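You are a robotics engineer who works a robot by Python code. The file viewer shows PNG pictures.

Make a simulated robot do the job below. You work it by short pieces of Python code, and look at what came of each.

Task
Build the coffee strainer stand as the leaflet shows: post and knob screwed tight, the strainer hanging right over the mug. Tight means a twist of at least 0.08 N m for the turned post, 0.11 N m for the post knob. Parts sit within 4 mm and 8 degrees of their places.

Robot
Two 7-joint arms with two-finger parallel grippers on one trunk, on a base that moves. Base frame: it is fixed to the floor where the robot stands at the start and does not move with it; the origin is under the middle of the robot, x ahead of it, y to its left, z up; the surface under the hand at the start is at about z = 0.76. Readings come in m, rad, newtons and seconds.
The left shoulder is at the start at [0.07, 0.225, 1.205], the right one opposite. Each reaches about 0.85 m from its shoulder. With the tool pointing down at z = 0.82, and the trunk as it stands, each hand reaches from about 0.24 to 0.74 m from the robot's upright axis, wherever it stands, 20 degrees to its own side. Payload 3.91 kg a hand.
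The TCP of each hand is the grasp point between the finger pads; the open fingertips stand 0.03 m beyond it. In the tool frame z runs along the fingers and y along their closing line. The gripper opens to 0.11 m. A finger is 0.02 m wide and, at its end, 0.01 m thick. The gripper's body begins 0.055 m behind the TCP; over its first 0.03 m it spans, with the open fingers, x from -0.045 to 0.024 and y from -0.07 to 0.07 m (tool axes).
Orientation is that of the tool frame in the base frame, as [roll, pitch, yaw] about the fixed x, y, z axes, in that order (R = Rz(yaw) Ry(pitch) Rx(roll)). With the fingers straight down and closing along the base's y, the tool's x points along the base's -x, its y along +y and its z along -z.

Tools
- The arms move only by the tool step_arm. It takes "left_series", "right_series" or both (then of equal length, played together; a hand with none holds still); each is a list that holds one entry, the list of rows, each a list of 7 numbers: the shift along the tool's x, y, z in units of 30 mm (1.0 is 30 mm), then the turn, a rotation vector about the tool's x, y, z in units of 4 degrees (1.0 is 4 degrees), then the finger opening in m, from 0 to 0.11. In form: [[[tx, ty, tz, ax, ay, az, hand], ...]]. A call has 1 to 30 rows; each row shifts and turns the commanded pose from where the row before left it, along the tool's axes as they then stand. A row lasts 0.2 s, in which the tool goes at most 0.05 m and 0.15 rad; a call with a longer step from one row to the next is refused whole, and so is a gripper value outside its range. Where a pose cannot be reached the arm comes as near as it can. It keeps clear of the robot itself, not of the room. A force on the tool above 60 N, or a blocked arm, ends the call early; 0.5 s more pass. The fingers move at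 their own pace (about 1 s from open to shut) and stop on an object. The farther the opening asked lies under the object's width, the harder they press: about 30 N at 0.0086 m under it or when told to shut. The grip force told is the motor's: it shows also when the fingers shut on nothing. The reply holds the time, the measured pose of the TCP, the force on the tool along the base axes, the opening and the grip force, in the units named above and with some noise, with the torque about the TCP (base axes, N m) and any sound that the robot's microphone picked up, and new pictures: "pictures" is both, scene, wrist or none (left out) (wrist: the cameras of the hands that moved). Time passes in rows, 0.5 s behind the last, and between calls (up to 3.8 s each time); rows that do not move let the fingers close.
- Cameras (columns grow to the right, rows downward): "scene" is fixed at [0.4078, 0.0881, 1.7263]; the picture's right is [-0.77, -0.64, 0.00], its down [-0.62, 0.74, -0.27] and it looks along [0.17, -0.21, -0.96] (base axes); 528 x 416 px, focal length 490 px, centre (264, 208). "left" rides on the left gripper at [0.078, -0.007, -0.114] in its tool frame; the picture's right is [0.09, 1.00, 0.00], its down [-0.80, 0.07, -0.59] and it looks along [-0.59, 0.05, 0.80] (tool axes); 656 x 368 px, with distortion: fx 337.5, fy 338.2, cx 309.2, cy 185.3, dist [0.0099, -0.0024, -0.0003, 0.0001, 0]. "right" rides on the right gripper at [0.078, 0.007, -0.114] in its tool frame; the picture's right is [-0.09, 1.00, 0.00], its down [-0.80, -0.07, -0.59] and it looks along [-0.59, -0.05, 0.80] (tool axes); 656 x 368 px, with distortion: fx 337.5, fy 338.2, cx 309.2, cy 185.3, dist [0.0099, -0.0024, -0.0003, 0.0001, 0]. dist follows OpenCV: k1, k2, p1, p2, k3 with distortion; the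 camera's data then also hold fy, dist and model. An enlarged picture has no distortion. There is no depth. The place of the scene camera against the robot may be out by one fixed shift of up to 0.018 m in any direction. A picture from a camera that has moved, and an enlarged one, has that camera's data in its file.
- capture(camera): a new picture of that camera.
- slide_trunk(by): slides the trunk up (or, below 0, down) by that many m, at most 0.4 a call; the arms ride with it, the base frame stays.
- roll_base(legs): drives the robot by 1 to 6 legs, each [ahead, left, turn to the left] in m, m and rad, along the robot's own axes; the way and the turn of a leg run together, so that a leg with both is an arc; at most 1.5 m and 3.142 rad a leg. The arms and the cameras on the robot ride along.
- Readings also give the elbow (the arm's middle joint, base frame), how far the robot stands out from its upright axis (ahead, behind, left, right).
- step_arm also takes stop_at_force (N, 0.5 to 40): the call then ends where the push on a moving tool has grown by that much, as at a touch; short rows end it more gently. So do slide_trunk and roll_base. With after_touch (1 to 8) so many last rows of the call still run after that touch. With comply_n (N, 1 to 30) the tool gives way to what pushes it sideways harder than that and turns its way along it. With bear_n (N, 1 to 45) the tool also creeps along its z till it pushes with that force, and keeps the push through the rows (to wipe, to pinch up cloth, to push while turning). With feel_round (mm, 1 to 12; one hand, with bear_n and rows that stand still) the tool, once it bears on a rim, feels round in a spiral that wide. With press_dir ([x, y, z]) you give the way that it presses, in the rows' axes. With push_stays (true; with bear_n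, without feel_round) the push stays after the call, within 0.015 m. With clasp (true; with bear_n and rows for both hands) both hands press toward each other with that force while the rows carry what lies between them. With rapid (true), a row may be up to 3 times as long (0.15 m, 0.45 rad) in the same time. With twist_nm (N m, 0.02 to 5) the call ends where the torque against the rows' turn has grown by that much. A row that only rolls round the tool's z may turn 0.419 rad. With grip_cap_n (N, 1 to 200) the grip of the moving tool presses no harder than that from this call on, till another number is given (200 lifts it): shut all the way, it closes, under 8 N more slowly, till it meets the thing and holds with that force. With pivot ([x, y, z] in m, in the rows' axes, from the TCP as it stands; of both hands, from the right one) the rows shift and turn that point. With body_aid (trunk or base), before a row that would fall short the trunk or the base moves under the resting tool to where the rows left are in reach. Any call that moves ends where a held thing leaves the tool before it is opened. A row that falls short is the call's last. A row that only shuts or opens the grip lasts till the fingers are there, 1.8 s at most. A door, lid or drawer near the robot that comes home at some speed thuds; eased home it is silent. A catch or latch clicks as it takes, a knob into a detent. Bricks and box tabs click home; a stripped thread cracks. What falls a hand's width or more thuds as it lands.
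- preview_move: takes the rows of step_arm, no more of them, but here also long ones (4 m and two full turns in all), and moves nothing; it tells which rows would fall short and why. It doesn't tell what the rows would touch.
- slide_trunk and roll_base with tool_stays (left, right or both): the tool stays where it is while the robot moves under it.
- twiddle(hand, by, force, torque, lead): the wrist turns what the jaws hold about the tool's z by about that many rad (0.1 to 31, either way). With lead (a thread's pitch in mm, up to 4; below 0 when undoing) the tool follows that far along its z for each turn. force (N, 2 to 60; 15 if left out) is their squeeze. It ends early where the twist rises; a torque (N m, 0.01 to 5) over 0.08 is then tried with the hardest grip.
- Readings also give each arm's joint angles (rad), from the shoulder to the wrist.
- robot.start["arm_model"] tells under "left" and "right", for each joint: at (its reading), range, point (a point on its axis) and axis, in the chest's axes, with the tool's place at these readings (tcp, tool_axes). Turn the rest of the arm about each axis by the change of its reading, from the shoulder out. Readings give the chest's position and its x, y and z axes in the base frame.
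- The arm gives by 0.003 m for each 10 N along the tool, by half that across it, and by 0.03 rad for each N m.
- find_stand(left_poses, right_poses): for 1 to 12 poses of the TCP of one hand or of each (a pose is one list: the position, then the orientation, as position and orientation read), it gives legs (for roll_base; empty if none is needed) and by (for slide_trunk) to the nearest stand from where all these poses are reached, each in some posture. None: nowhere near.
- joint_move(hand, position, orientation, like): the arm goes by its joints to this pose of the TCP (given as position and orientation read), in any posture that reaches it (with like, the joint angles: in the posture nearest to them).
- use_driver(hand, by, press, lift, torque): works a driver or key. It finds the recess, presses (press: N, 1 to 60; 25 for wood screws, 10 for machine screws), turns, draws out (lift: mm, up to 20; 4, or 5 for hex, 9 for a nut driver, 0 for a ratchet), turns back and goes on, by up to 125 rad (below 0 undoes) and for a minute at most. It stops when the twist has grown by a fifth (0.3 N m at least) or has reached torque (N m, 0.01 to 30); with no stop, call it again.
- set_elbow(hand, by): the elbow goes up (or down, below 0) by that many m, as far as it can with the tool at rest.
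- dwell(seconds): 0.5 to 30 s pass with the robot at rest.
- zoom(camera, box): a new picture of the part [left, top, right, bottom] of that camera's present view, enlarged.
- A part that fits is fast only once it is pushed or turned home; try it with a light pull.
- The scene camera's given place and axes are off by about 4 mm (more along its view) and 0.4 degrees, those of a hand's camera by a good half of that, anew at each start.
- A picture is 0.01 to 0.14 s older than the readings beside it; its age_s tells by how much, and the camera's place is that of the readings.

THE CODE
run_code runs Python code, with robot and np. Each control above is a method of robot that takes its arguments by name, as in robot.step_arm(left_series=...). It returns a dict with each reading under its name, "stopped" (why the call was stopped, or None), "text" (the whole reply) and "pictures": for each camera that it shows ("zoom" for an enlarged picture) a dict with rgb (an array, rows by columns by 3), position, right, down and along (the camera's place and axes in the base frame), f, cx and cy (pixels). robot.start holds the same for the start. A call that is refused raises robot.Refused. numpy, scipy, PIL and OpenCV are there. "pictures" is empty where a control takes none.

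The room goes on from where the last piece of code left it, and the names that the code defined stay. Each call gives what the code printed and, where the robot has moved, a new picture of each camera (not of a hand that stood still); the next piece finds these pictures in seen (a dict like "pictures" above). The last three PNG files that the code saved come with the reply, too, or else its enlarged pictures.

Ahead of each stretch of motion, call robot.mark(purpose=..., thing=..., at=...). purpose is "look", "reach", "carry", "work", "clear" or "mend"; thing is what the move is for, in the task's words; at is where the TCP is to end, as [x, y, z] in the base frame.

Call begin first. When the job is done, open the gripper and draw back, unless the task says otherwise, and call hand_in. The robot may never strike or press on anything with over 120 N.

Request:
begin()

```text
The code runs in /workdir/runs/start0.
time_s: 0.0
left_position: [0.4913, 0.1432, 1.051]
left_orientation: [3.141, -0.003, -3.141]
left_wrist_force: [-0.2, 0.0, -0.6]
left_ft_torque: [-0.02, 0.0, 0.01]
left_width: 0.1102
left_grasp_force: 0.1
left_joint angles: [2.094, 0.557, -1.911, 1.709, -1.461, 0.426, 2.67]
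left_elbow: [0.3001, 0.366, 1.3293]
right_position: [0.3841, -0.2233, 1.0137]
right_orientation: [3.139, -0.002, 3.141]
right_wrist_force: [-0.3, -0.6, 0.7]
right_ft_torque: [-0.01, 0.01, -0.02]
right_width: 0.1099
right_grasp_force: 0.1
right_joint angles: [2.164, 0.991, -1.974, 2.22, -1.463, 0.311, 2.754]
right_elbow: [0.2237, -0.4667, 1.2978]
trunk travel left (down, up): [-0.7, 0.24]
robot x, y, heading: [0.0032, -0.0009, -0.002]
stands out: [0.542, 0.265, 0.441, 0.538]
chest position: [0.0048, -0.0015, 1.2049]
chest axes: [[1.0, 0.0, -0.004], [0.0, 1.0, 0.0005], [0.004, -0.0005, 1.0]]
at 0 s; pictures: scene, right, left
```

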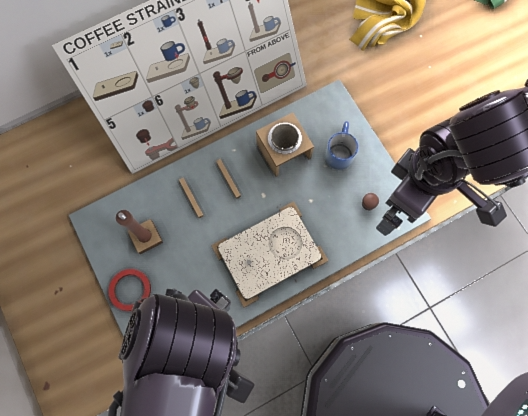

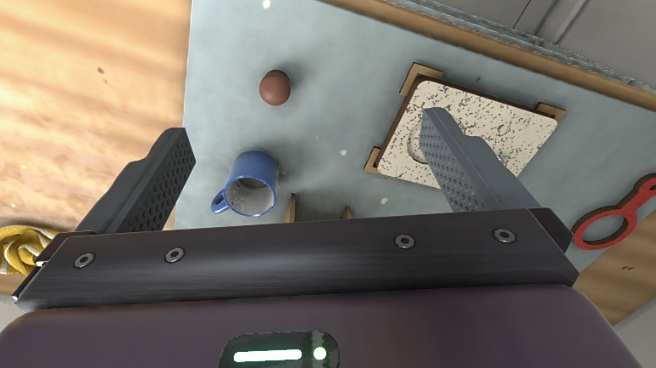

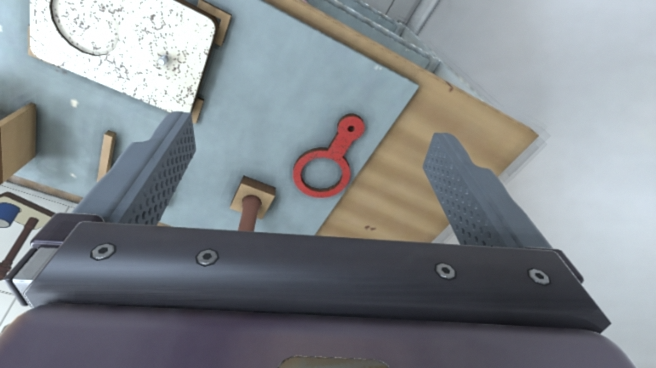

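```python
from PIL import Image
import os
print(robot.start.keys())
print(robot.start["arm_model"])
def sv(p,name):
    Image.fromarray(p['rgb']).save(name)
for n,b in [('a',[50,0,190,110]),('b',[160,0,310,110]),('c',[90,70,240,180])]:
    r=robot.zoom(camera='scene',box=b); p=r['pictures']['zoom']; print(p['rgb'].shape, {k:v for k,v in p.items() if k!='rgb'})
    sv(p,n+'.png')
```

```text
dict_keys(['stopped', 'text', 'time_s', 'left_position', 'left_orientation', 'left_wrist_force', 'left_ft_torque', 'left_width', 'left_grasp_force', 'left_joint angles', 'left_elbow', 'right_position', 'right_orientation', 'right_wrist_force', 'right_ft_torque', 'right_width', 'right_grasp_force', 'right_joint angles', 'right_elbow', 'trunk travel left (down, up)', 'robot x, y, heading', 'stands out', 'chest position', 'chest axes', 'pictures', 'arm_model'])
{'left': {'at': [2.09474, 0.55659, -1.91166, 1.70798, -1.46154, 0.42569, 2.67], 'range': [[-1.15192, 2.96706], [-0.40143, 2.56563], [-2.56563, 2.56563], [0.03491, 2.51327], [-1.46608, 1.46608], [-2.00713, 2.00713], [-3.00197, 3.00197]], 'point': [[0.0652, 0.1556, 0.0004], [0.0652, 0.2256, 0.0003], [0.1312, 0.2732, 0.0388], [0.2972, 0.3682, 0.1278], [0.4538, 0.13, 0.1089], [0.4818, 0.144, 0.0407], [0.4822, 0.144, -0.0143]], 'axis': [[0.0, -1.0, 0.0005], [-0.5037, 0.0005, 0.8639], [-0.7335, -0.5285, -0.4274], [0.3221, 0.2834, -0.9033], [-0.8085, -0.4141, -0.4182], [-0.4546, 0.8907, -0.0033], [-0.0066, 0.0003, 1.0]], 'slides': [False, False, False, False, False, False, False], 'tcp': [0.4831, 0.144, -0.1492], 'tool_axes': [[-1.0, -0.0004, -0.0066], [-0.0004, 1.0, -0.0003], [0.0066, -0.0003, -1.0]]}, 'right': {'at': [2.16438, 0.991, -1.97379, 2.22058, -1.46259, 0.31084, 2.75361], 'range': [[-1.15192, 2.96706], [-0.40143, 2.56563], [-2.56563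, 2.56563], [0.03491, 2.51327], [-1.46608, 1.46608], [-2.00713, 2.00713], [-3.00197, 3.00197]], 'point': [[0.0652, -0.1544, 0.0005], [0.0652, -0.2244, 0.0006], [0.106, -0.2996, 0.0284], [0.2182, -0.4652, 0.0953], [0.3521, -0.2138, 0.073], [0.3738, -0.2225, 0.0017], [0.3741, -0.2225, -0.0533]], 'axis': [[0.0, -1.0, 0.0005], [0.5626, -0.0004, -0.8267], [0.4529, -0.8364, 0.3087], [-0.2463, 0.2153, 0.945], [0.8791, -0.361, 0.3114], [0.3792, 0.9253, 0.0023], [0.0062, -0.0001, -1.0]], 'slides': [False, False, False, False, False, False, False], 'tcp': [0.375, -0.2225, -0.1883], 'tool_axes': [[-1.0, 0.0009, -0.0062], [0.0009, 1.0, 0.0], [0.0062, -0.0001, -1.0]]}}
(416, 528, 3) {'position': array([0.4078, 0.0881, 1.7263]), 'right': array([-0.766 , -0.6428,  0.    ]), 'down': array([-0.6187,  0.7373, -0.2711]), 'along': array([ 0.1743, -0.2077, -0.9625]), 'f': 1848.9, 'cx': 807.1, 'cy': 784.5, 'age_s': 0.116}
(416, 528, 3) {'position': array([0.4078, 0.0881, 1.7263]), 'right': array([-0.766 , -0.6428,  0.    ]), 'down': array([-0.6187,  0.7373, -0.2711]), 'along': array([ 0.1743, -0.2077, -0.9625]), 'f': 1725.6, 'cx': 366.1, 'cy': 732.2, 'age_s': 0.116}
(416, 528, 3) {'position': array([0.4078, 0.0881, 1.7263]), 'right': array([-0.766 , -0.6428,  0.    ]), 'down': array([-0.6187,  0.7373, -0.2711]), 'along': array([ 0.1743, -0.2077, -0.9625]), 'f': 1725.6, 'cx': 612.5, 'cy': 500.2, 'age_s': 0.116}
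at 0 s; pictures: a.png, b.png, c.png
```

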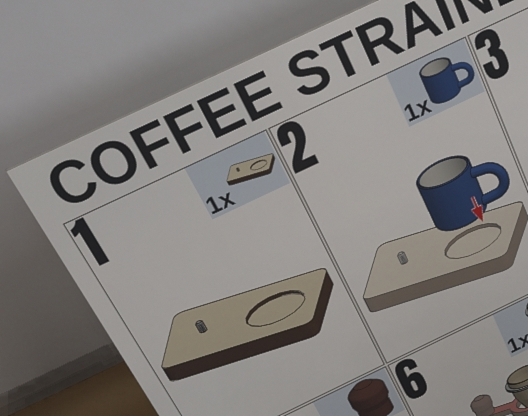

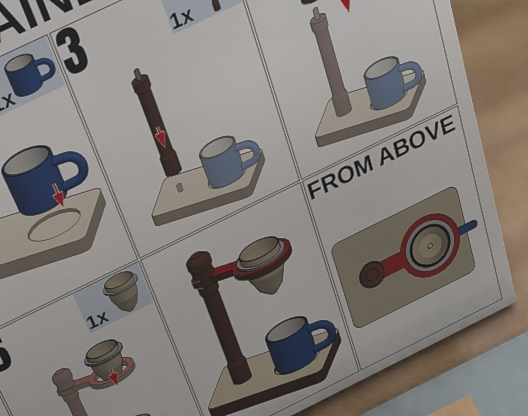

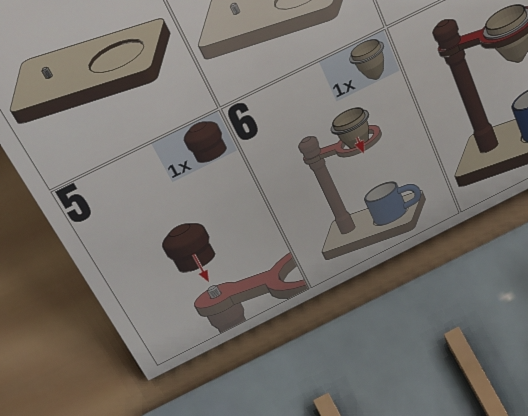

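```python
def Z(cam,b,name,scale=2):
    r=robot.zoom(camera=cam,box=b); p=r['pictures']['zoom']
    im=Image.fromarray(p['rgb'])
    if scale!=1: im=im.resize((im.width*scale,im.height*scale),Image.BICUBIC)
    im.save(name); return p
pa=Z('scene',[220,0,308,70],'a.png')
pb=Z('scene',[228,40,316,110],'b.png')
pc=Z('scene',[195,55,283,125],'c.png')
```

```text
at 0 s; pictures: a.png, b.png, c.png
```

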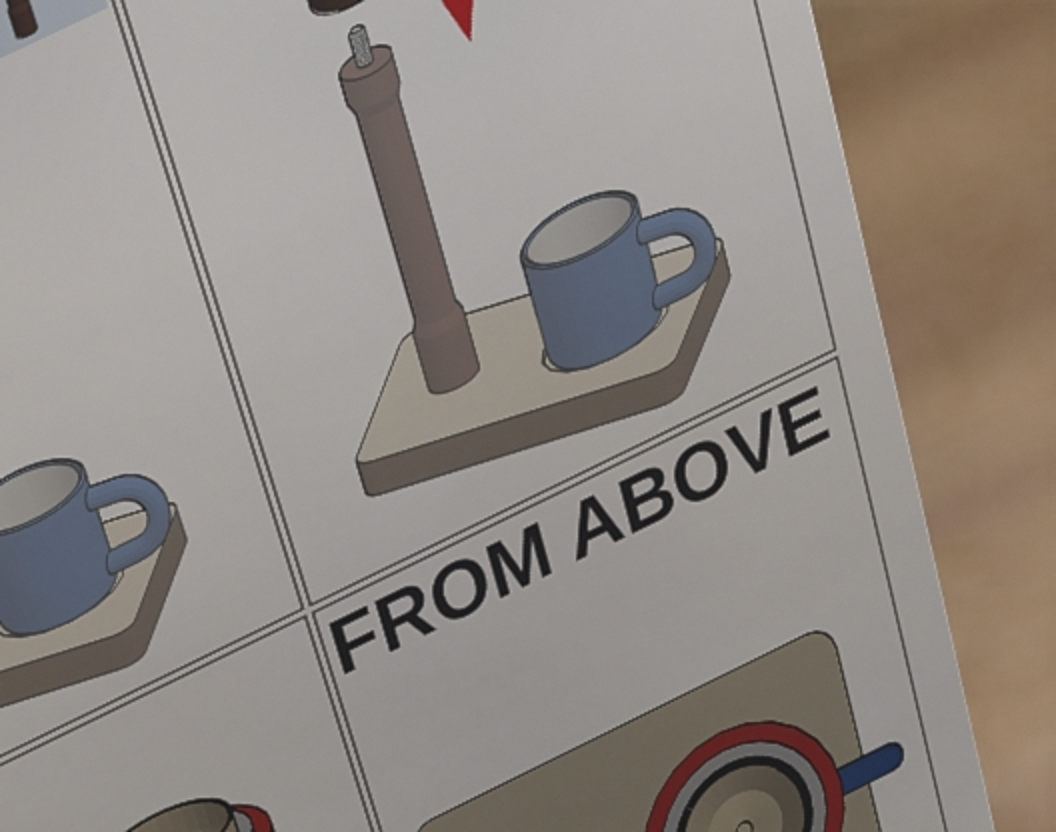

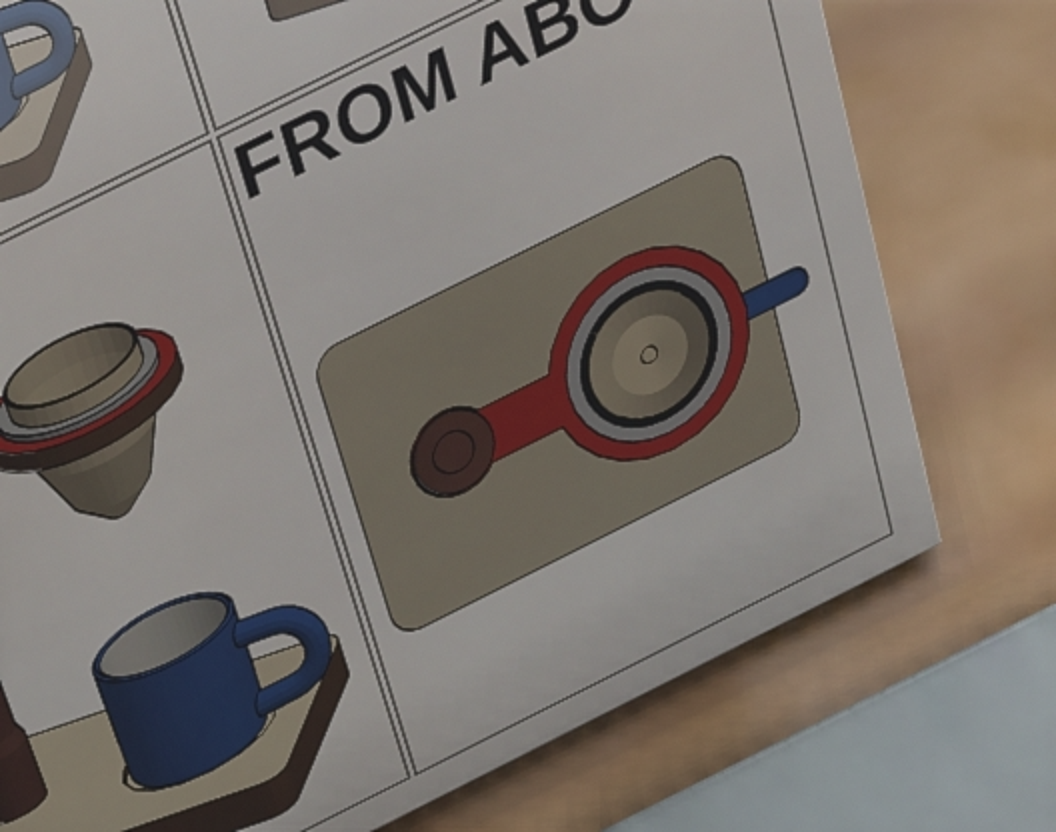

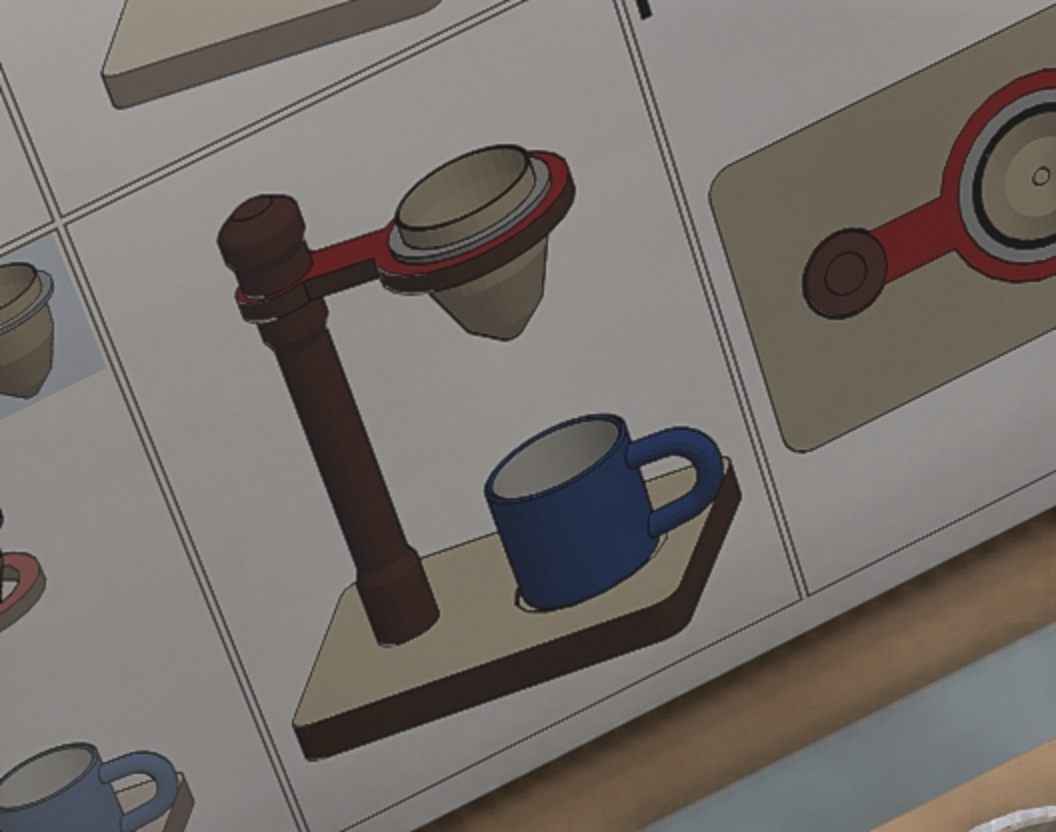

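```python
zb=Z('scene',[205,198,335,308],'a.png')
zp=Z('scene',[95,195,183,265],'b.png')
zs=Z('scene',[250,105,370,195],'c.png')
```

```text
at 0 s; pictures: a.png, b.png, c.png
```

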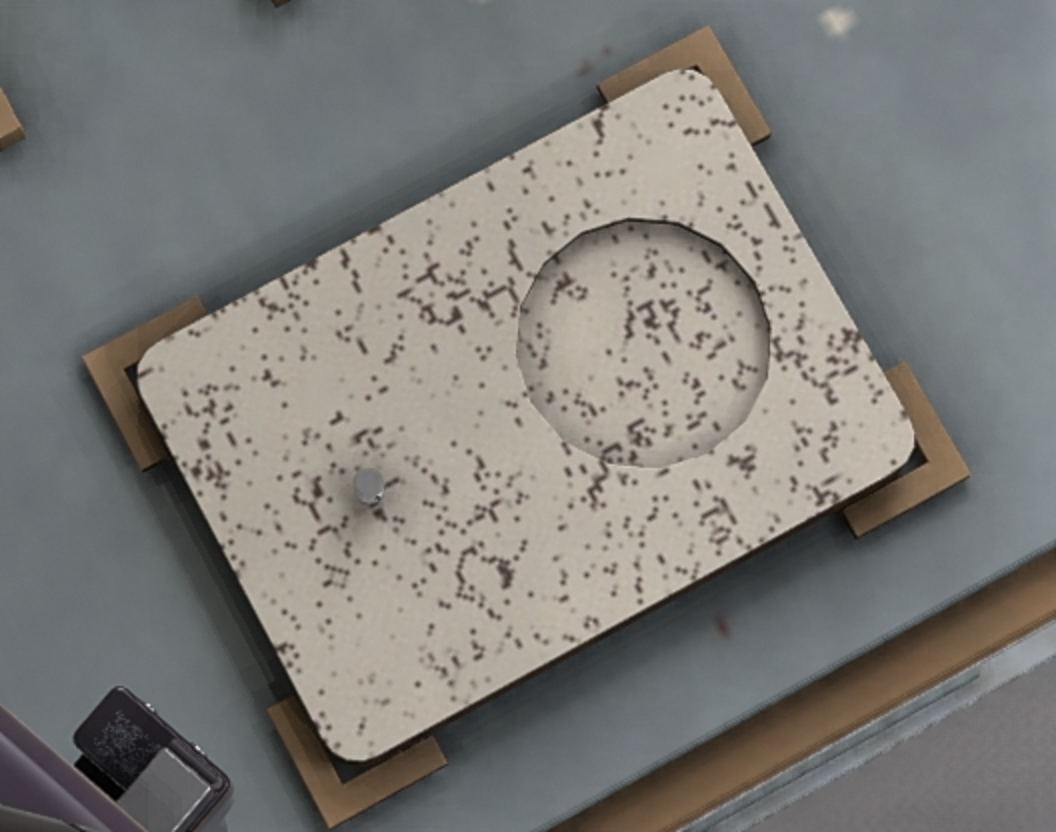

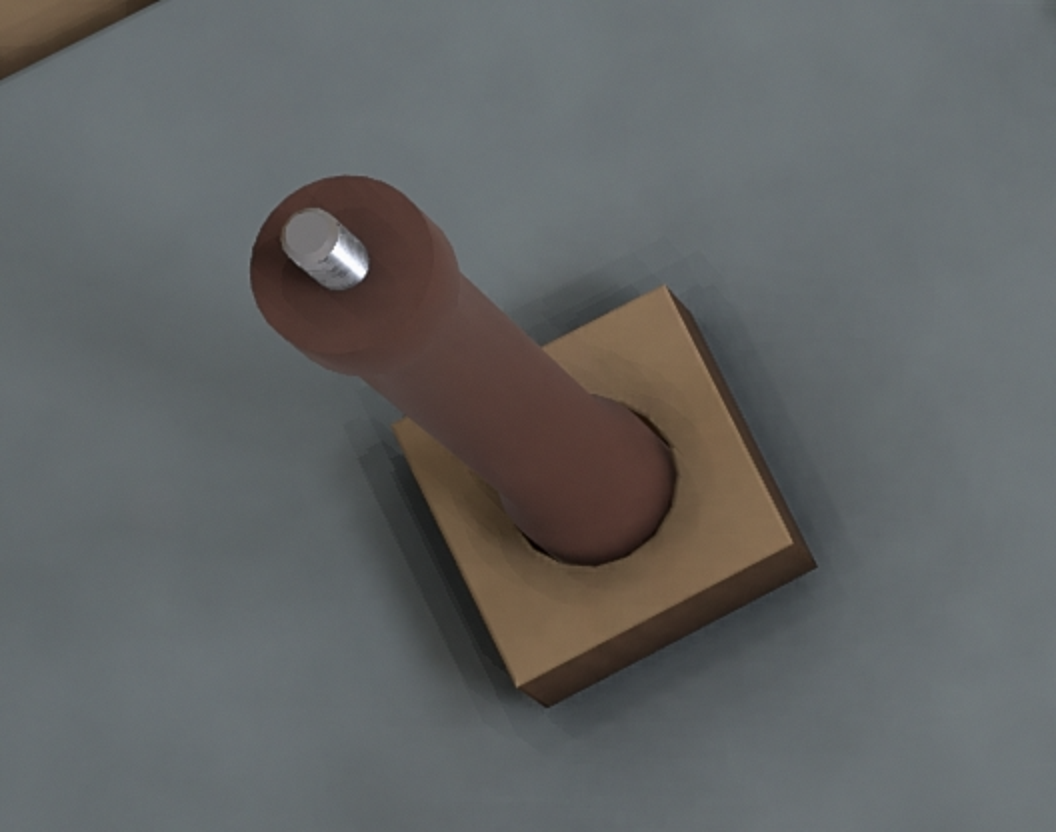

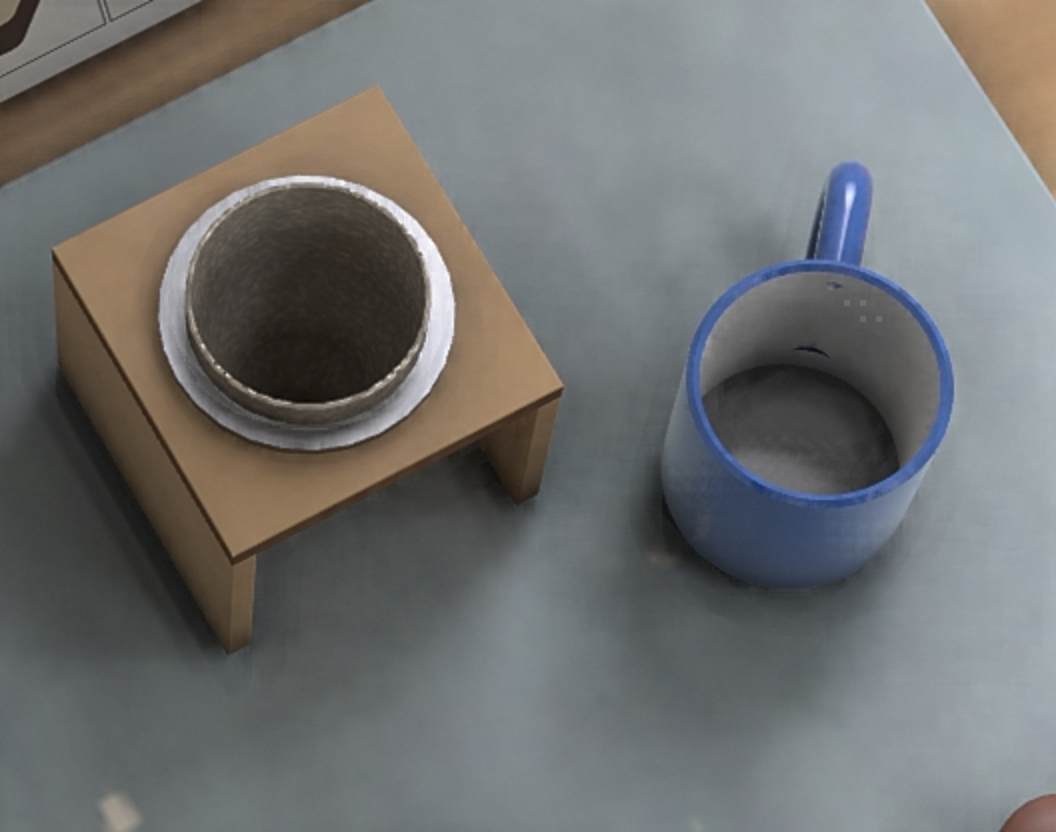

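```python
zl1=Z('left',[270,100,400,210],'a.png')
zr1=Z('right',[190,50,330,230],'b.png')
zk=Z('scene',[335,170,415,235],'c.png')
print({k:v for k,v in zl1.items() if k!='rgb'})
for c in ['left','right','scene']:
    print({k:v for k,v in robot.start['pictures'][c].items() if k!='rgb'})
```

```text
{'position': array([0.4145, 0.1351, 1.1639]), 'right': array([-8.650e-02,  9.963e-01,  5.000e-04]), 'down': array([0.8016, 0.0694, 0.5938]), 'along': array([ 0.5915,  0.0517, -0.8046]), 'f': 1147.8, 'cx': 240.3, 'cy': 289.2, 'age_s': 0.085}
{'position': array([0.4145, 0.1351, 1.1639]), 'right': array([-8.650e-02,  9.963e-01,  5.000e-04]), 'down': array([0.8016, 0.0694, 0.5938]), 'along': array([ 0.5915,  0.0517, -0.8046]), 'f': 337.5, 'cx': 309.2, 'cy': 185.3, 'fy': 338.2, 'dist': array([ 0.0099, -0.0024, -0.0003,  0.0001,  0.    ]), 'model': 'radial', 'age_s': 0.085}
{'position': array([ 0.3059, -0.2173,  1.1275]), 'right': array([0.089 , 0.996 , 0.0012]), 'down': array([ 0.8012, -0.0723,  0.5941]), 'along': array([ 0.5918, -0.0518, -0.8044]), 'f': 337.5, 'cx': 309.2, 'cy': 185.3, 'fy': 338.2, 'dist': array([ 0.0099, -0.0024, -0.0003,  0.0001,  0.    ]), 'model': 'radial', 'age_s': 0.093}
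{'position': array([0.4078, 0.0881, 1.7263]), 'right': array([-0.766 , -0.6428,  0.    ]), 'down': array([-0.6187,  0.7373, -0.2711]), 'along': array([ 0.1743, -0.2077, -0.9625]), 'f': 490.2, 'cx': 264.0, 'cy': 208.0, 'age_s': 0.116}
at 0 s; pictures: a.png, b.png, c.png
```

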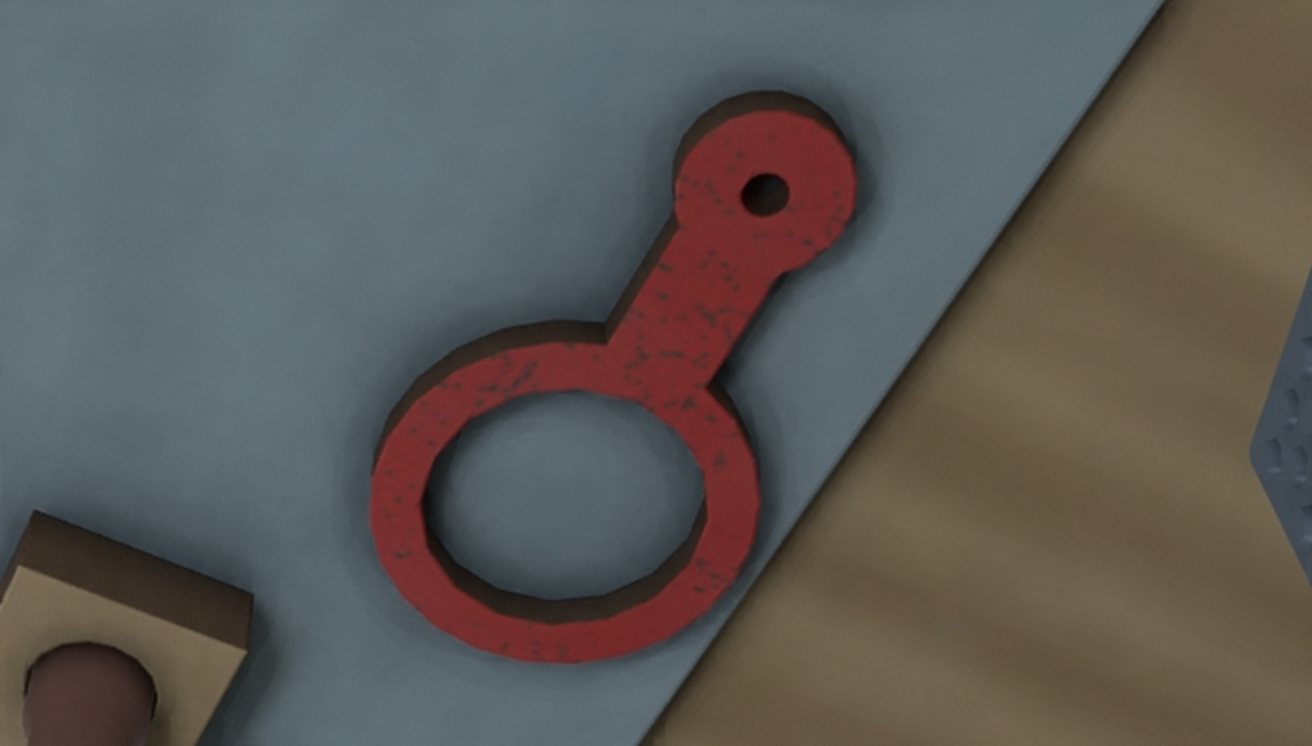

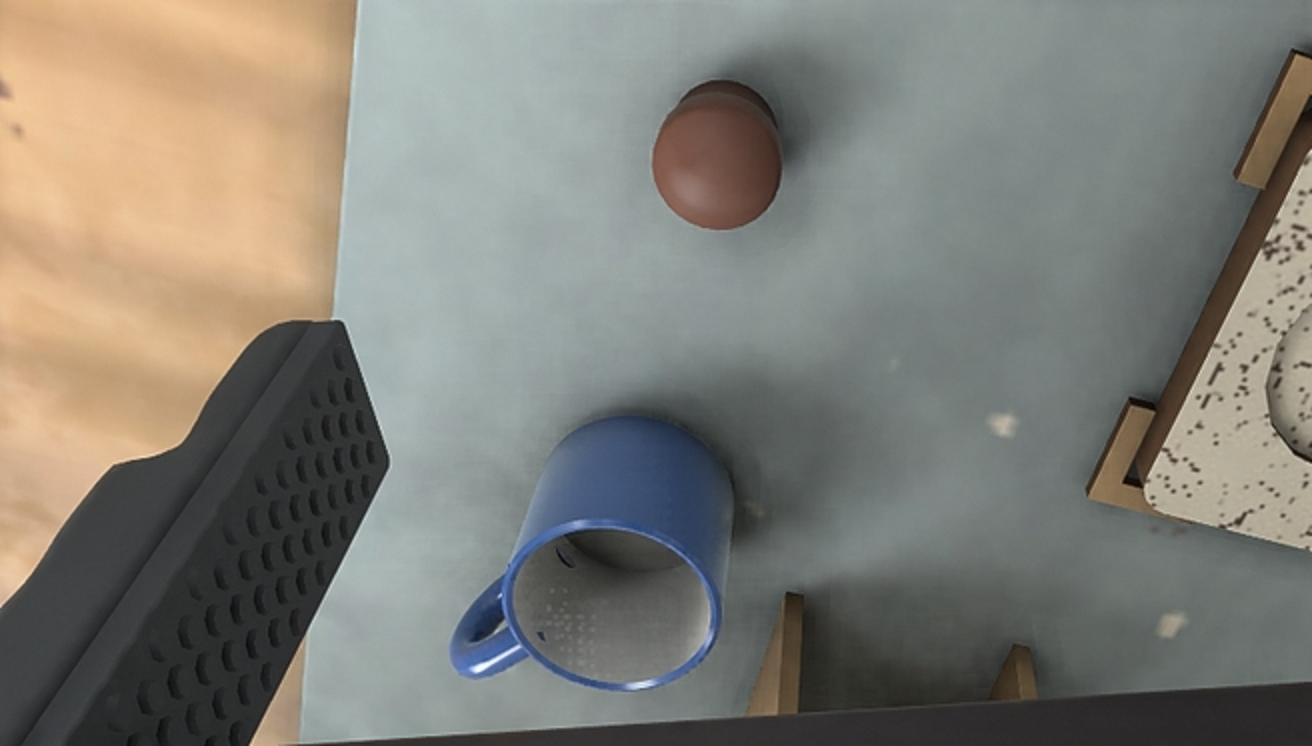

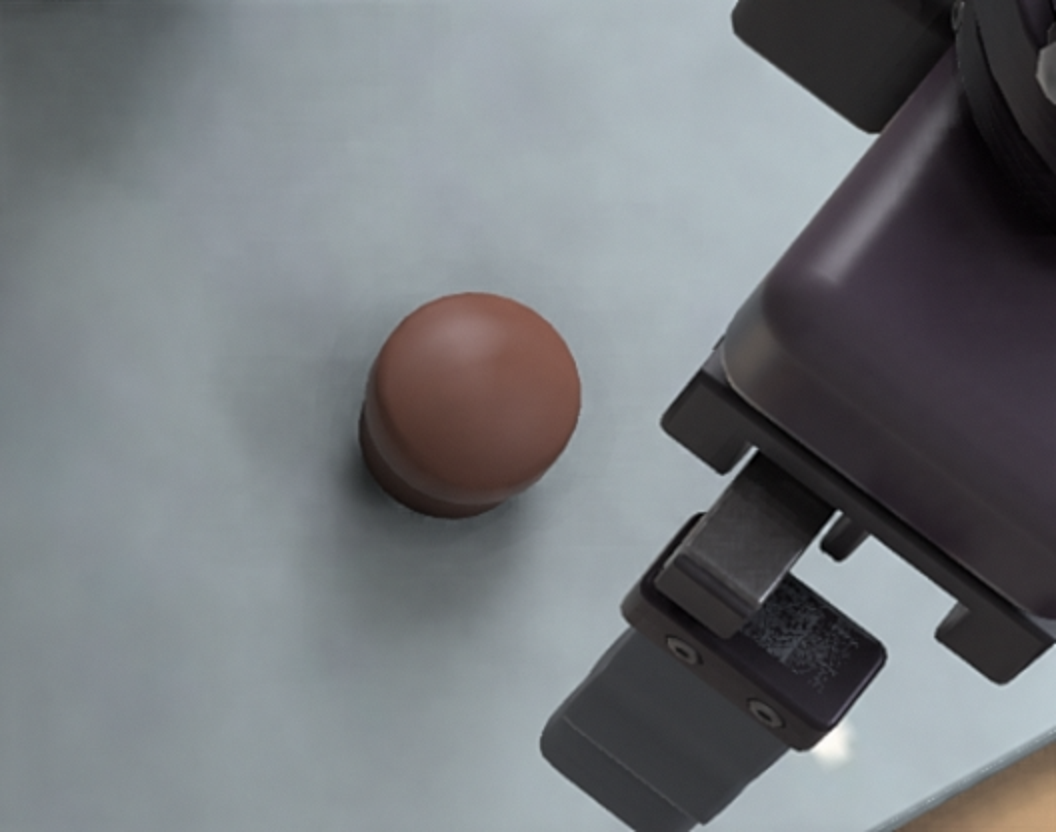

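```python
zl2=Z('left',[20,0,240,130],'a.png')
zr2=Z('right',[355,50,575,200],'b.png')
zl3=Z('left',[195,150,315,240],'c.png')
```

```text
at 0 s; pictures: a.png, b.png, c.png
```

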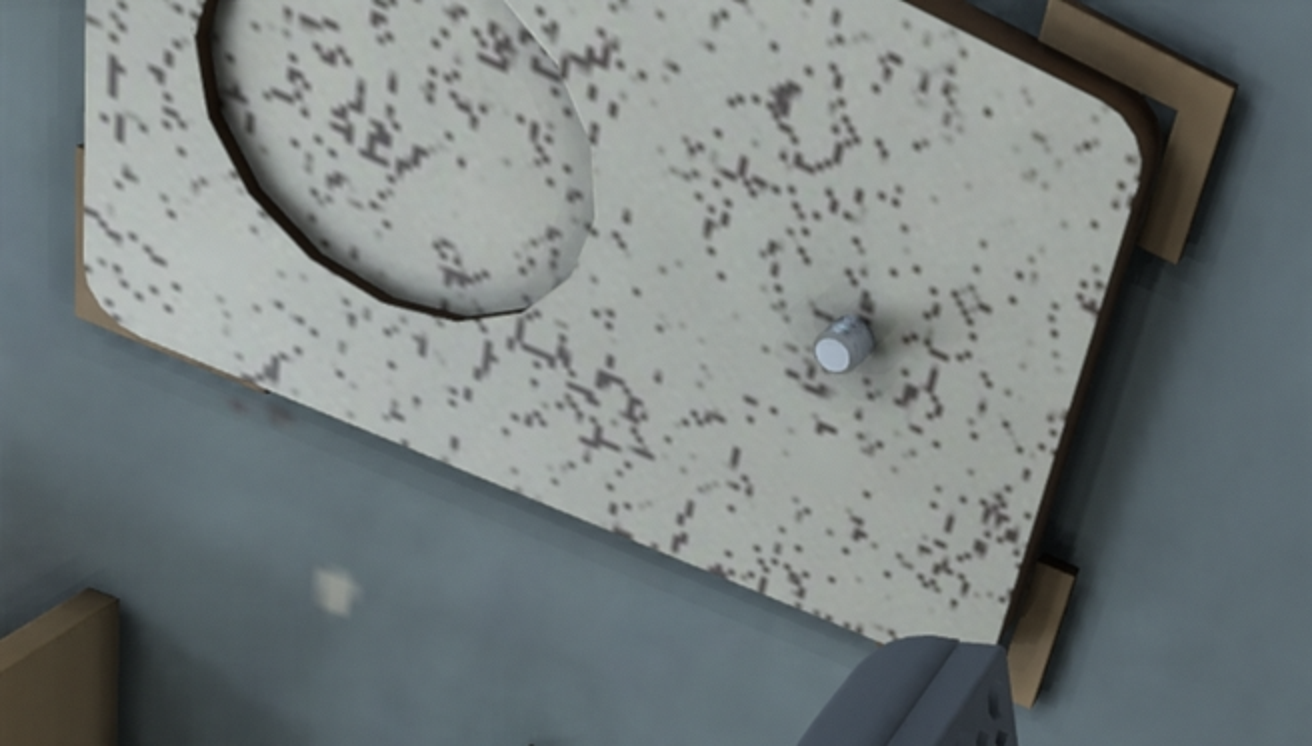

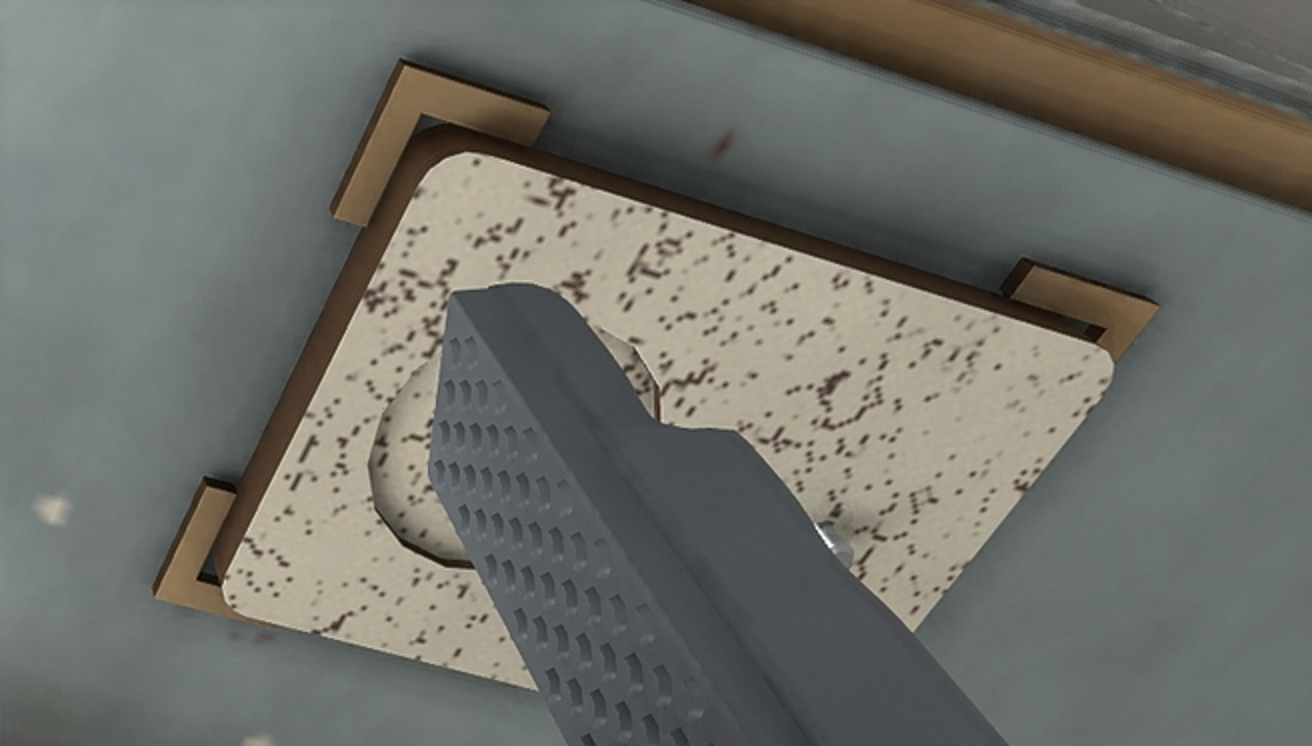

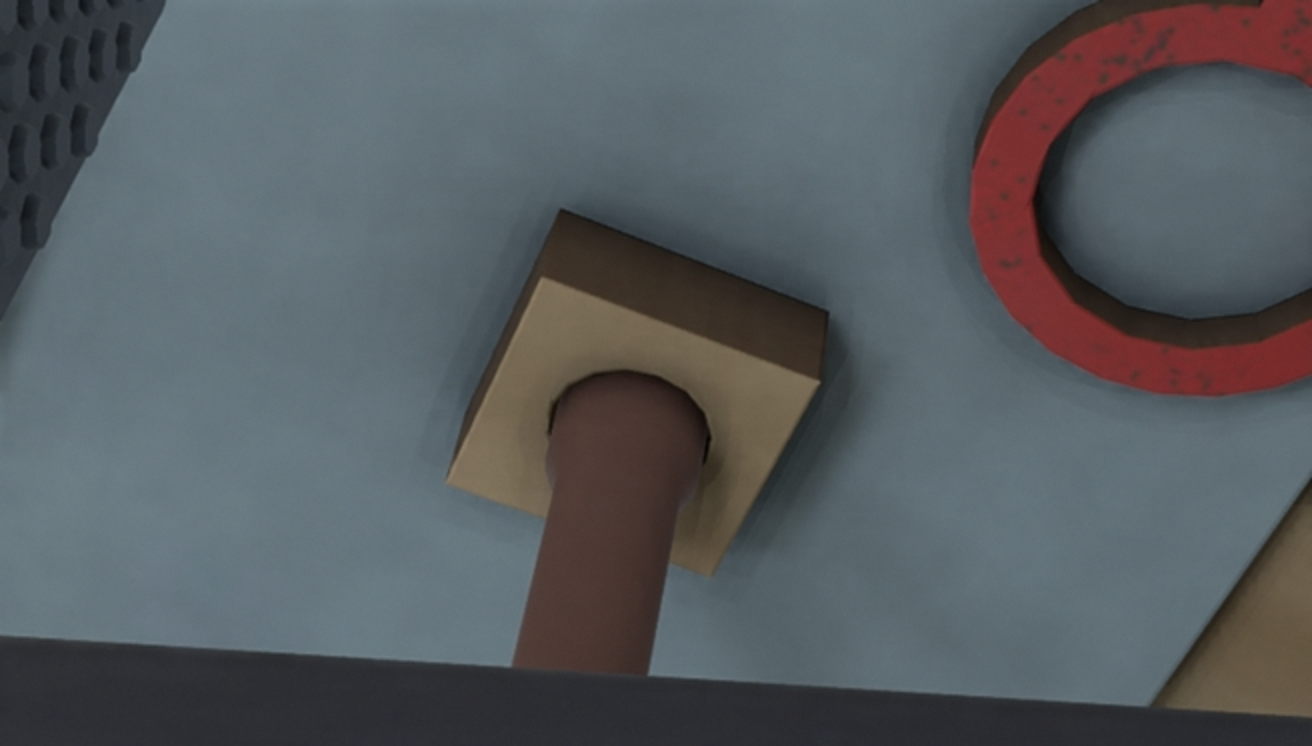

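```python
from scipy.spatial.transform import Rotation as Rot
from scipy.optimize import least_squares
import cv2
np.set_printoptions(precision=4,suppress=True)
def ray(p,u,v,s=2):
    u=(u+0.5)/s-0.5; v=(v+0.5)/s-0.5
    x=(u-p['cx'])/p['f']; y=(v-p['cy'])/p.get('fy',p['f'])
    if 'dist' in p:
        K=np.array([[p['f'],0,p['cx']],[0,p['fy'],p['cy']],[0,0,1]])
        x,y=cv2.undistortPoints(np.array([[[u,v]]],float),K,np.array(p['dist']))[0,0]
    d=x*np.array(p['right'])+y*np.array(p['down'])+np.array(p['along'])
    return np.array(p['position'],float),d/np.linalg.norm(d)
def atz(p,u,v,z,s=2):
    o,d=ray(p,u,v,s); return o+d*(z-o[2])/d[2]
def proj(p,X,s=2):
    v=np.asarray(X)-p['position']
    x=v@p['right']/(v@p['along']); y=v@p['down']/(v@p['along'])
    if 'dist' in p:
        k=p['dist']; r2=x*x+y*y; f=1+k[0]*r2+k[1]*r2*r2
        x,y=x*f+2*k[2]*x*y+k[3]*(r2+2*x*x), y*f+k[2]*(r2+2*y*y)+2*k[3]*x*y
    return np.stack([(p['cx']+p['f']*x+0.5)*s-0.5,(p['cy']+p.get('fy',p['f'])*y+0.5)*s-0.5],-1)
def tri(*rs):
    A=np.zeros((3,3));b=np.zeros(3)
    for o,d in rs:
        M=np.eye(3)-np.outer(d,d);A+=M;b+=M@o
    X=np.linalg.solve(A,b)
    return X,[round(float(np.linalg.norm(np.cross(X-o,d))*1000),2) for o,d in rs]
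obs={
'A':[('scene',zb,969,476),('right',zr2,402,64)],
'B':[('scene',zb,330,827),('right',zr2,1160,307),('left',zl2,1235,88)],
'C':[('scene',zb,82,357),('left',zl2,1032,707)],
'D':[('scene',zb,709,27),('right',zr2,153,597),('left',zl2,75,316)],
'stud':[('scene',zb,368,484),('left',zl2,832,354)],
'b1':[('scene',zp,792,543),('left',zl3,541,277)],
'b2':[('scene',zp,516,685),('left',zl3,820,381)],
'b3':[('scene',zp,391,426),('left',zl3,712,576)],
'b4':[('scene',zp,665,286),('left',zl3,447,483)],
'spot':[('scene',zb,836,21),('right',zr2,52,510)],
'spot2':[('scene',zb,722,626),('right',zr2,724,144)],
'blob':[('scene',zb,505,573),('right',zr2,834,384),('left',zl2,785,98)],
'mugtop':[('scene',zs,821,383),('right',zr1,612,605)],
'knob':[('scene',zk,473,397),('right',zr1,717,164)],
}
for k,o in obs.items():
    print(k,*tri(*[ray(p,u,v) for c,p,u,v in o]))
for k in ['B','D','blob']:
    print(k,*tri(*[ray(p,u,v) for c,p,u,v in obs[k][1:]]))
```

```text
A [ 0.4175 -0.1178  0.7737] [3.34, 3.34]
B [0.4878 0.0581 0.772 ] [4.33, 3.32, 1.96]
C [0.6108 0.0107 0.7833] [2.04, 2.04]
D [ 0.5466 -0.168   0.7735] [3.95, 2.54, 2.49]
stud [ 0.5302 -0.0093  0.8075] [2.48, 2.48]
b1 [0.6855 0.0668 0.801 ] [1.24, 1.24]
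b2 [0.7033 0.1121 0.8007] [0.93, 0.93]
b3 [0.7491 0.0944 0.7997] [0.95, 0.95]
b4 [0.7316 0.049  0.7994] [1.46, 1.46]
spot [ 0.5193 -0.1924  0.7729] [2.55, 2.55]
spot2 [ 0.4421 -0.0468  0.7699] [3.04, 3.04]
blob [ 0.4936 -0.0185  0.7855] [4.04, 3.0, 1.84]
mugtop [ 0.532  -0.3031  0.8313] [1.08, 1.08]
knob [ 0.425  -0.2605  0.7985] [2.25, 2.25]
B [0.4907 0.0586 0.7699] [1.2, 1.2]
D [ 0.5502 -0.1693  0.7707] [0.34, 0.34]
blob [ 0.4964 -0.0185  0.7837] [0.98, 0.98]
at 0 s; pictures: none, as the robot has not moved
```

```python
def rect(p,c,half,res,z):
    n=int(2*half/res)
    # image: up = +x, left = +y
    ii,jj=np.mgrid[0:n,0:n]
    X=np.stack([c[0]+half-ii*res,c[1]+half-jj*res,np.full(ii.shape,z)],-1)
    uv=proj(p,X,1).astype(np.float32)
    return cv2.remap(p['rgb'],uv[...,0],uv[...,1],cv2.INTER_CUBIC),X
def match(p,q,c,half,z,res=0.0003,win=36,sr=40,step=36,thr=0.7):
    a,X=rect(p,c,half,res,z);b,_=rect(q,c,half,res,z)
    def hp(im):
        g=cv2.cvtColor(im,cv2.COLOR_RGB2GRAY).astype(np.float32)
        return cv2.GaussianBlur(g,(0,0),1.5)-cv2.GaussianBlur(g,(0,0),8)
    ga,gb=hp(a),hp(b);out=[]
    n=ga.shape[0]
    for i in range(win+sr,n-win-sr,step):
        for j in range(win+sr,n-win-sr,step):
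            t=ga[i-win:i+win+1,j-win:j+win+1]
            if t.std()<3 or (a[i-win:i+win+1,j-win:j+win+1].sum(-1)==0).any(): continue
            r=cv2.matchTemplate(gb[i-win-sr:i+win+sr+1,j-win-sr:j+win+sr+1],t,cv2.TM_CCOEFF_NORMED)
            _,m,_,(x,y)=cv2.minMaxLoc(r)
            if m<thr or min(x,y)==0 or max(x,y)==2*sr: continue
            dx=0.5*(r[y,x-1]-r[y,x+1])/(r[y,x-1]-2*r[y,x]+r[y,x+1]);dy=0.5*(r[y-1,x]-r[y+1,x])/(r[y-1,x]-2*r[y,x]+r[y+1,x])
            Xa=X[i,j];Xb=Xa+np.array([-(y+dy-sr)*res,-(x+dx-sr)*res,0])
            out.append((Xa,Xb,m))
    return out,a,b
c0=[0.515,-0.055]
m1,a,b=match(zb,zl2,c0,0.12,0.785)
m2,a,b2=match(zb,zr2,c0,0.12,0.785)
Image.fromarray(np.hstack([a,b,b2])).resize((1800,600)).save('a.png')
for m in (m1,m2):
    d=np.array([y-x for x,y,_ in m])*1000
    print(len(m),np.median(d,0),d.std(0))
```

```text
162 [5.9181 0.0429 0.    ] [2.3221 1.5905 0.    ]
132 [ 6.6909 -1.8593  0.    ] [2.8883 2.1519 0.    ]
at 0 s; pictures: a.png
```

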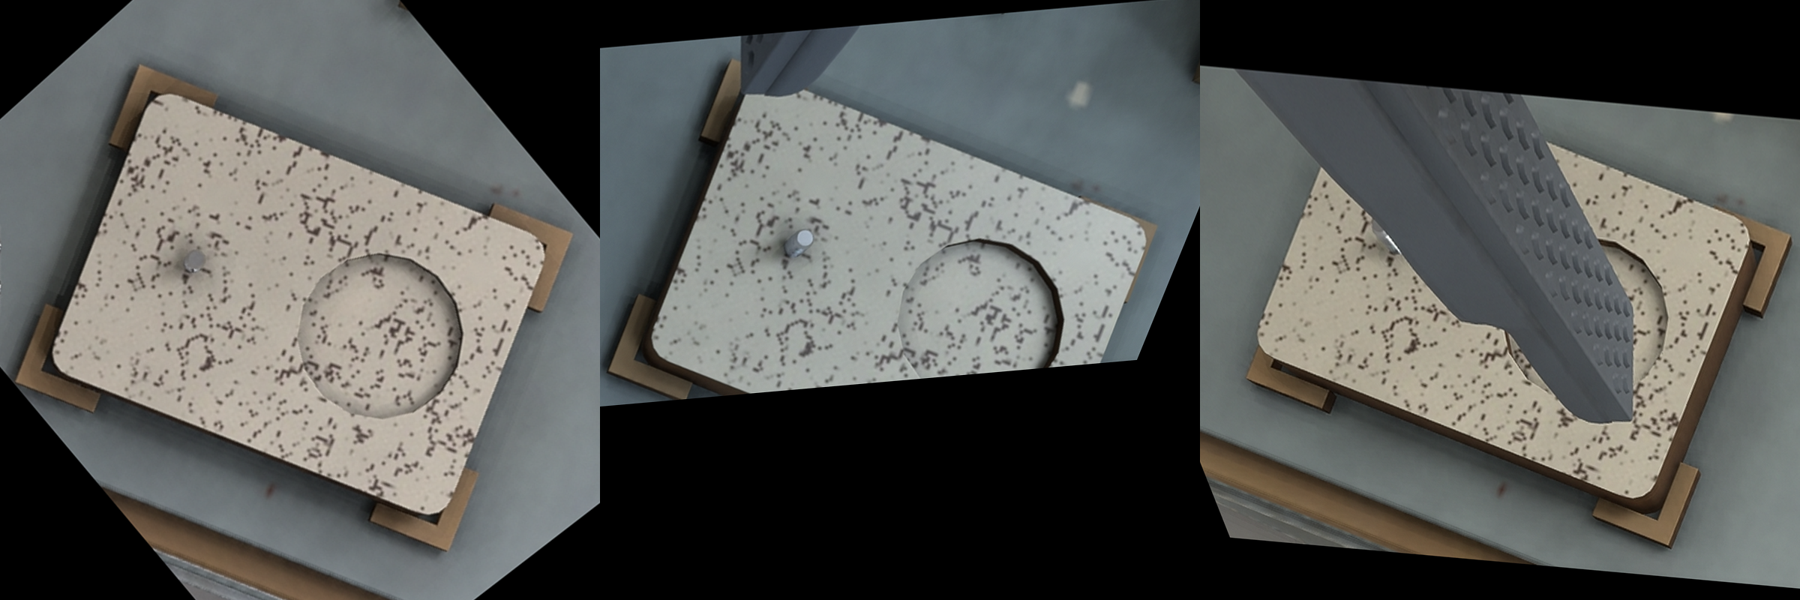

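```python
CAMS=['scene','left','right']
cal={c:np.zeros(6) for c in CAMS}
def corr(p,c,x=None):
    x=cal[c] if x is None else x
    Rc=np.stack([p['right'],p['down'],p['along']],1)
    U,_,Vt=np.linalg.svd(Rc);Rc=U@Vt
    q=dict(p);q['position']=np.array(p['position'])+Rc@x[:3]
    R2=Rc@Rot.from_rotvec(x[3:6]).as_matrix()
    q['right'],q['down'],q['along']=R2.T
    return q
def rays(p,uv):
    d=((uv[:,0]-p['cx'])/p['f'])[:,None]*p['right']+((uv[:,1]-p['cy'])/p['f'])[:,None]*p['down']+p['along']
    return d
def onz(p,uv,z):
    d=rays(p,uv);return p['position']+d*((z-p['position'][2])/d[:,2])[:,None]
planar=[]  # (camA,pA,uvA,camB,pB,uvB)
def addplanar(ca,pa,cb,pb,m,qa=None,qb=None):
    qa=qa or pa;qb=qb or pb
    Xa=np.array([x for x,y,_ in m]);Xb=np.array([y for x,y,_ in m])
    k=np.linalg.norm(Xa[:,:2]-np.array([0.502,-0.092]),axis=1)>0.042
    # inside base top
    ax=np.array([0.36,0.933]);d=Xa[:,:2]-np.array([0.513,-0.055])
    k&=(abs(d@ax)<0.078)&(abs(d@[ax[1],-ax[0]])<0.048)
    Xa,Xb=Xa[k],Xb[k]
    D=Xb-Xa;A=np.c_[np.ones(len(Xa)),Xa[:,:2]]
    w=np.linalg.norm(D-np.median(D,0),axis=1)<0.002
    for it in range(3):
        co=np.linalg.lstsq(A[w],D[w],rcond=None)[0];e=np.linalg.norm(A@co-D,axis=1);w=e<max(0.0002,2.5*np.median(e[w]))
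    print('kept',w.sum(),'of',len(w),'rms',e[w].std()*1000)
    planar.append((ca,pa,proj(qa,Xa[w],1),cb,pb,proj(qb,Xb[w],1)))
addplanar('scene',zb,'left',zl2,m1);addplanar('scene',zb,'right',zr2,m2)
for k in ['mugtop','knob','blob']: obs.pop(k)
obs['knob']=[('scene',zk,473,397),('right',zr1,717,164)]
obs['mugtop']=[('scene',zs,821,383),('right',zr1,612,605)]
obs['leg1']=[('scene',zs,518,503),('right',zr1,785,593)]
same=[['A','B','C','D'],['b1','b2','b3','b4'],['spot','spot2']]
def BA(verbose=True):
    global ZB,PT
    keys=list(obs)
    x0=np.r_[np.concatenate([cal[c] for c in CAMS]),0.785,np.concatenate([tri(*[ray(corr(p,c),u,v) for c,p,u,v in obs[k]])[0] for k in keys])]
    def f(x):
        C={c:x[6*i:6*i+6] for i,c in enumerate(CAMS)};z=x[18];P=dict(zip(keys,x[19:].reshape(-1,3)))
        r=[C['scene'][:3]/0.009,C['scene'][3:]/0.005]
        for c in CAMS[1:]: r+=[C[c][:3]/0.0018,C[c][3:]/0.003]
        for ca,pa,ua,cb,pb,ub in planar:
            r.append(((onz(corr(pa,ca,C[ca]),ua,z)-onz(corr(pb,cb,C[cb]),ub,z))[:,:2]/(0.0002*np.sqrt(len(ua)/10))).ravel())
        for k in keys:
            for c,p,u,v in obs[k]:
                o,d=ray(corr(p,c,C[c]),u,v);r.append(np.cross(P[k]-o,d)/0.0005)
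        for s in same:
            zz=np.array([P[k][2] for k in s]);r.append((zz-zz.mean())/0.0005)
        return np.concatenate(r)
    s=least_squares(f,x0,loss='soft_l1',x_scale=0.001)
    for i,c in enumerate(CAMS): cal[c]=s.x[6*i:6*i+6]
    ZB=s.x[18];PT=dict(zip(keys,s.x[19:].reshape(-1,3)))
    if verbose:
        for c in CAMS: print(c,cal[c][:3]*1000,np.degrees(cal[c][3:]))
        print('ZB',ZB,'cost',s.cost)
        for k in keys: print(k,*tri(*[ray(corr(p,c),u,v) for c,p,u,v in obs[k]]))
BA()
```

```text
kept 66 of 66 rms 0.022816934227651447
kept 39 of 39 rms 0.022214377296775074
scene [-3.4786 -2.5464 -2.3922] [ 0.0988 -0.039   0.1182]
left [-0.459  -0.2637  0.8456] [-0.0011 -0.0214  0.0411]
right [ 0.3596  0.0198 -0.8924] [ 0.1128  0.0827 -0.0875]
ZB 0.7843811182813706 cost 10.953223101421516
A [ 0.4204 -0.1173  0.7695] [0.24, 0.24]
B [0.4895 0.0587 0.7713] [0.37, 0.21, 0.39]
C [0.6187 0.0078 0.7702] [0.05, 0.05]
D [ 0.5491 -0.1683  0.7714] [0.27, 0.08, 0.31]
stud [ 0.5354 -0.0119  0.798 ] [0.02, 0.02]
b1 [0.6959 0.065  0.7873] [0.05, 0.05]
b2 [0.7147 0.1115 0.7863] [0.07, 0.07]
b3 [0.7607 0.0933 0.7868] [0.03, 0.03]
b4 [0.7423 0.0469 0.7872] [0.19, 0.19]
spot [ 0.5242 -0.193   0.7663] [0.04, 0.04]
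spot2 [ 0.445  -0.0457  0.7668] [0.26, 0.26]
knob [ 0.4291 -0.263   0.7889] [0.02, 0.02]
mugtop [ 0.538  -0.3061  0.8236] [0.55, 0.55]
leg1 [ 0.5845 -0.2644  0.761 ] [1.65, 1.65]
at 0 s; pictures: none, as the robot has not moved
```

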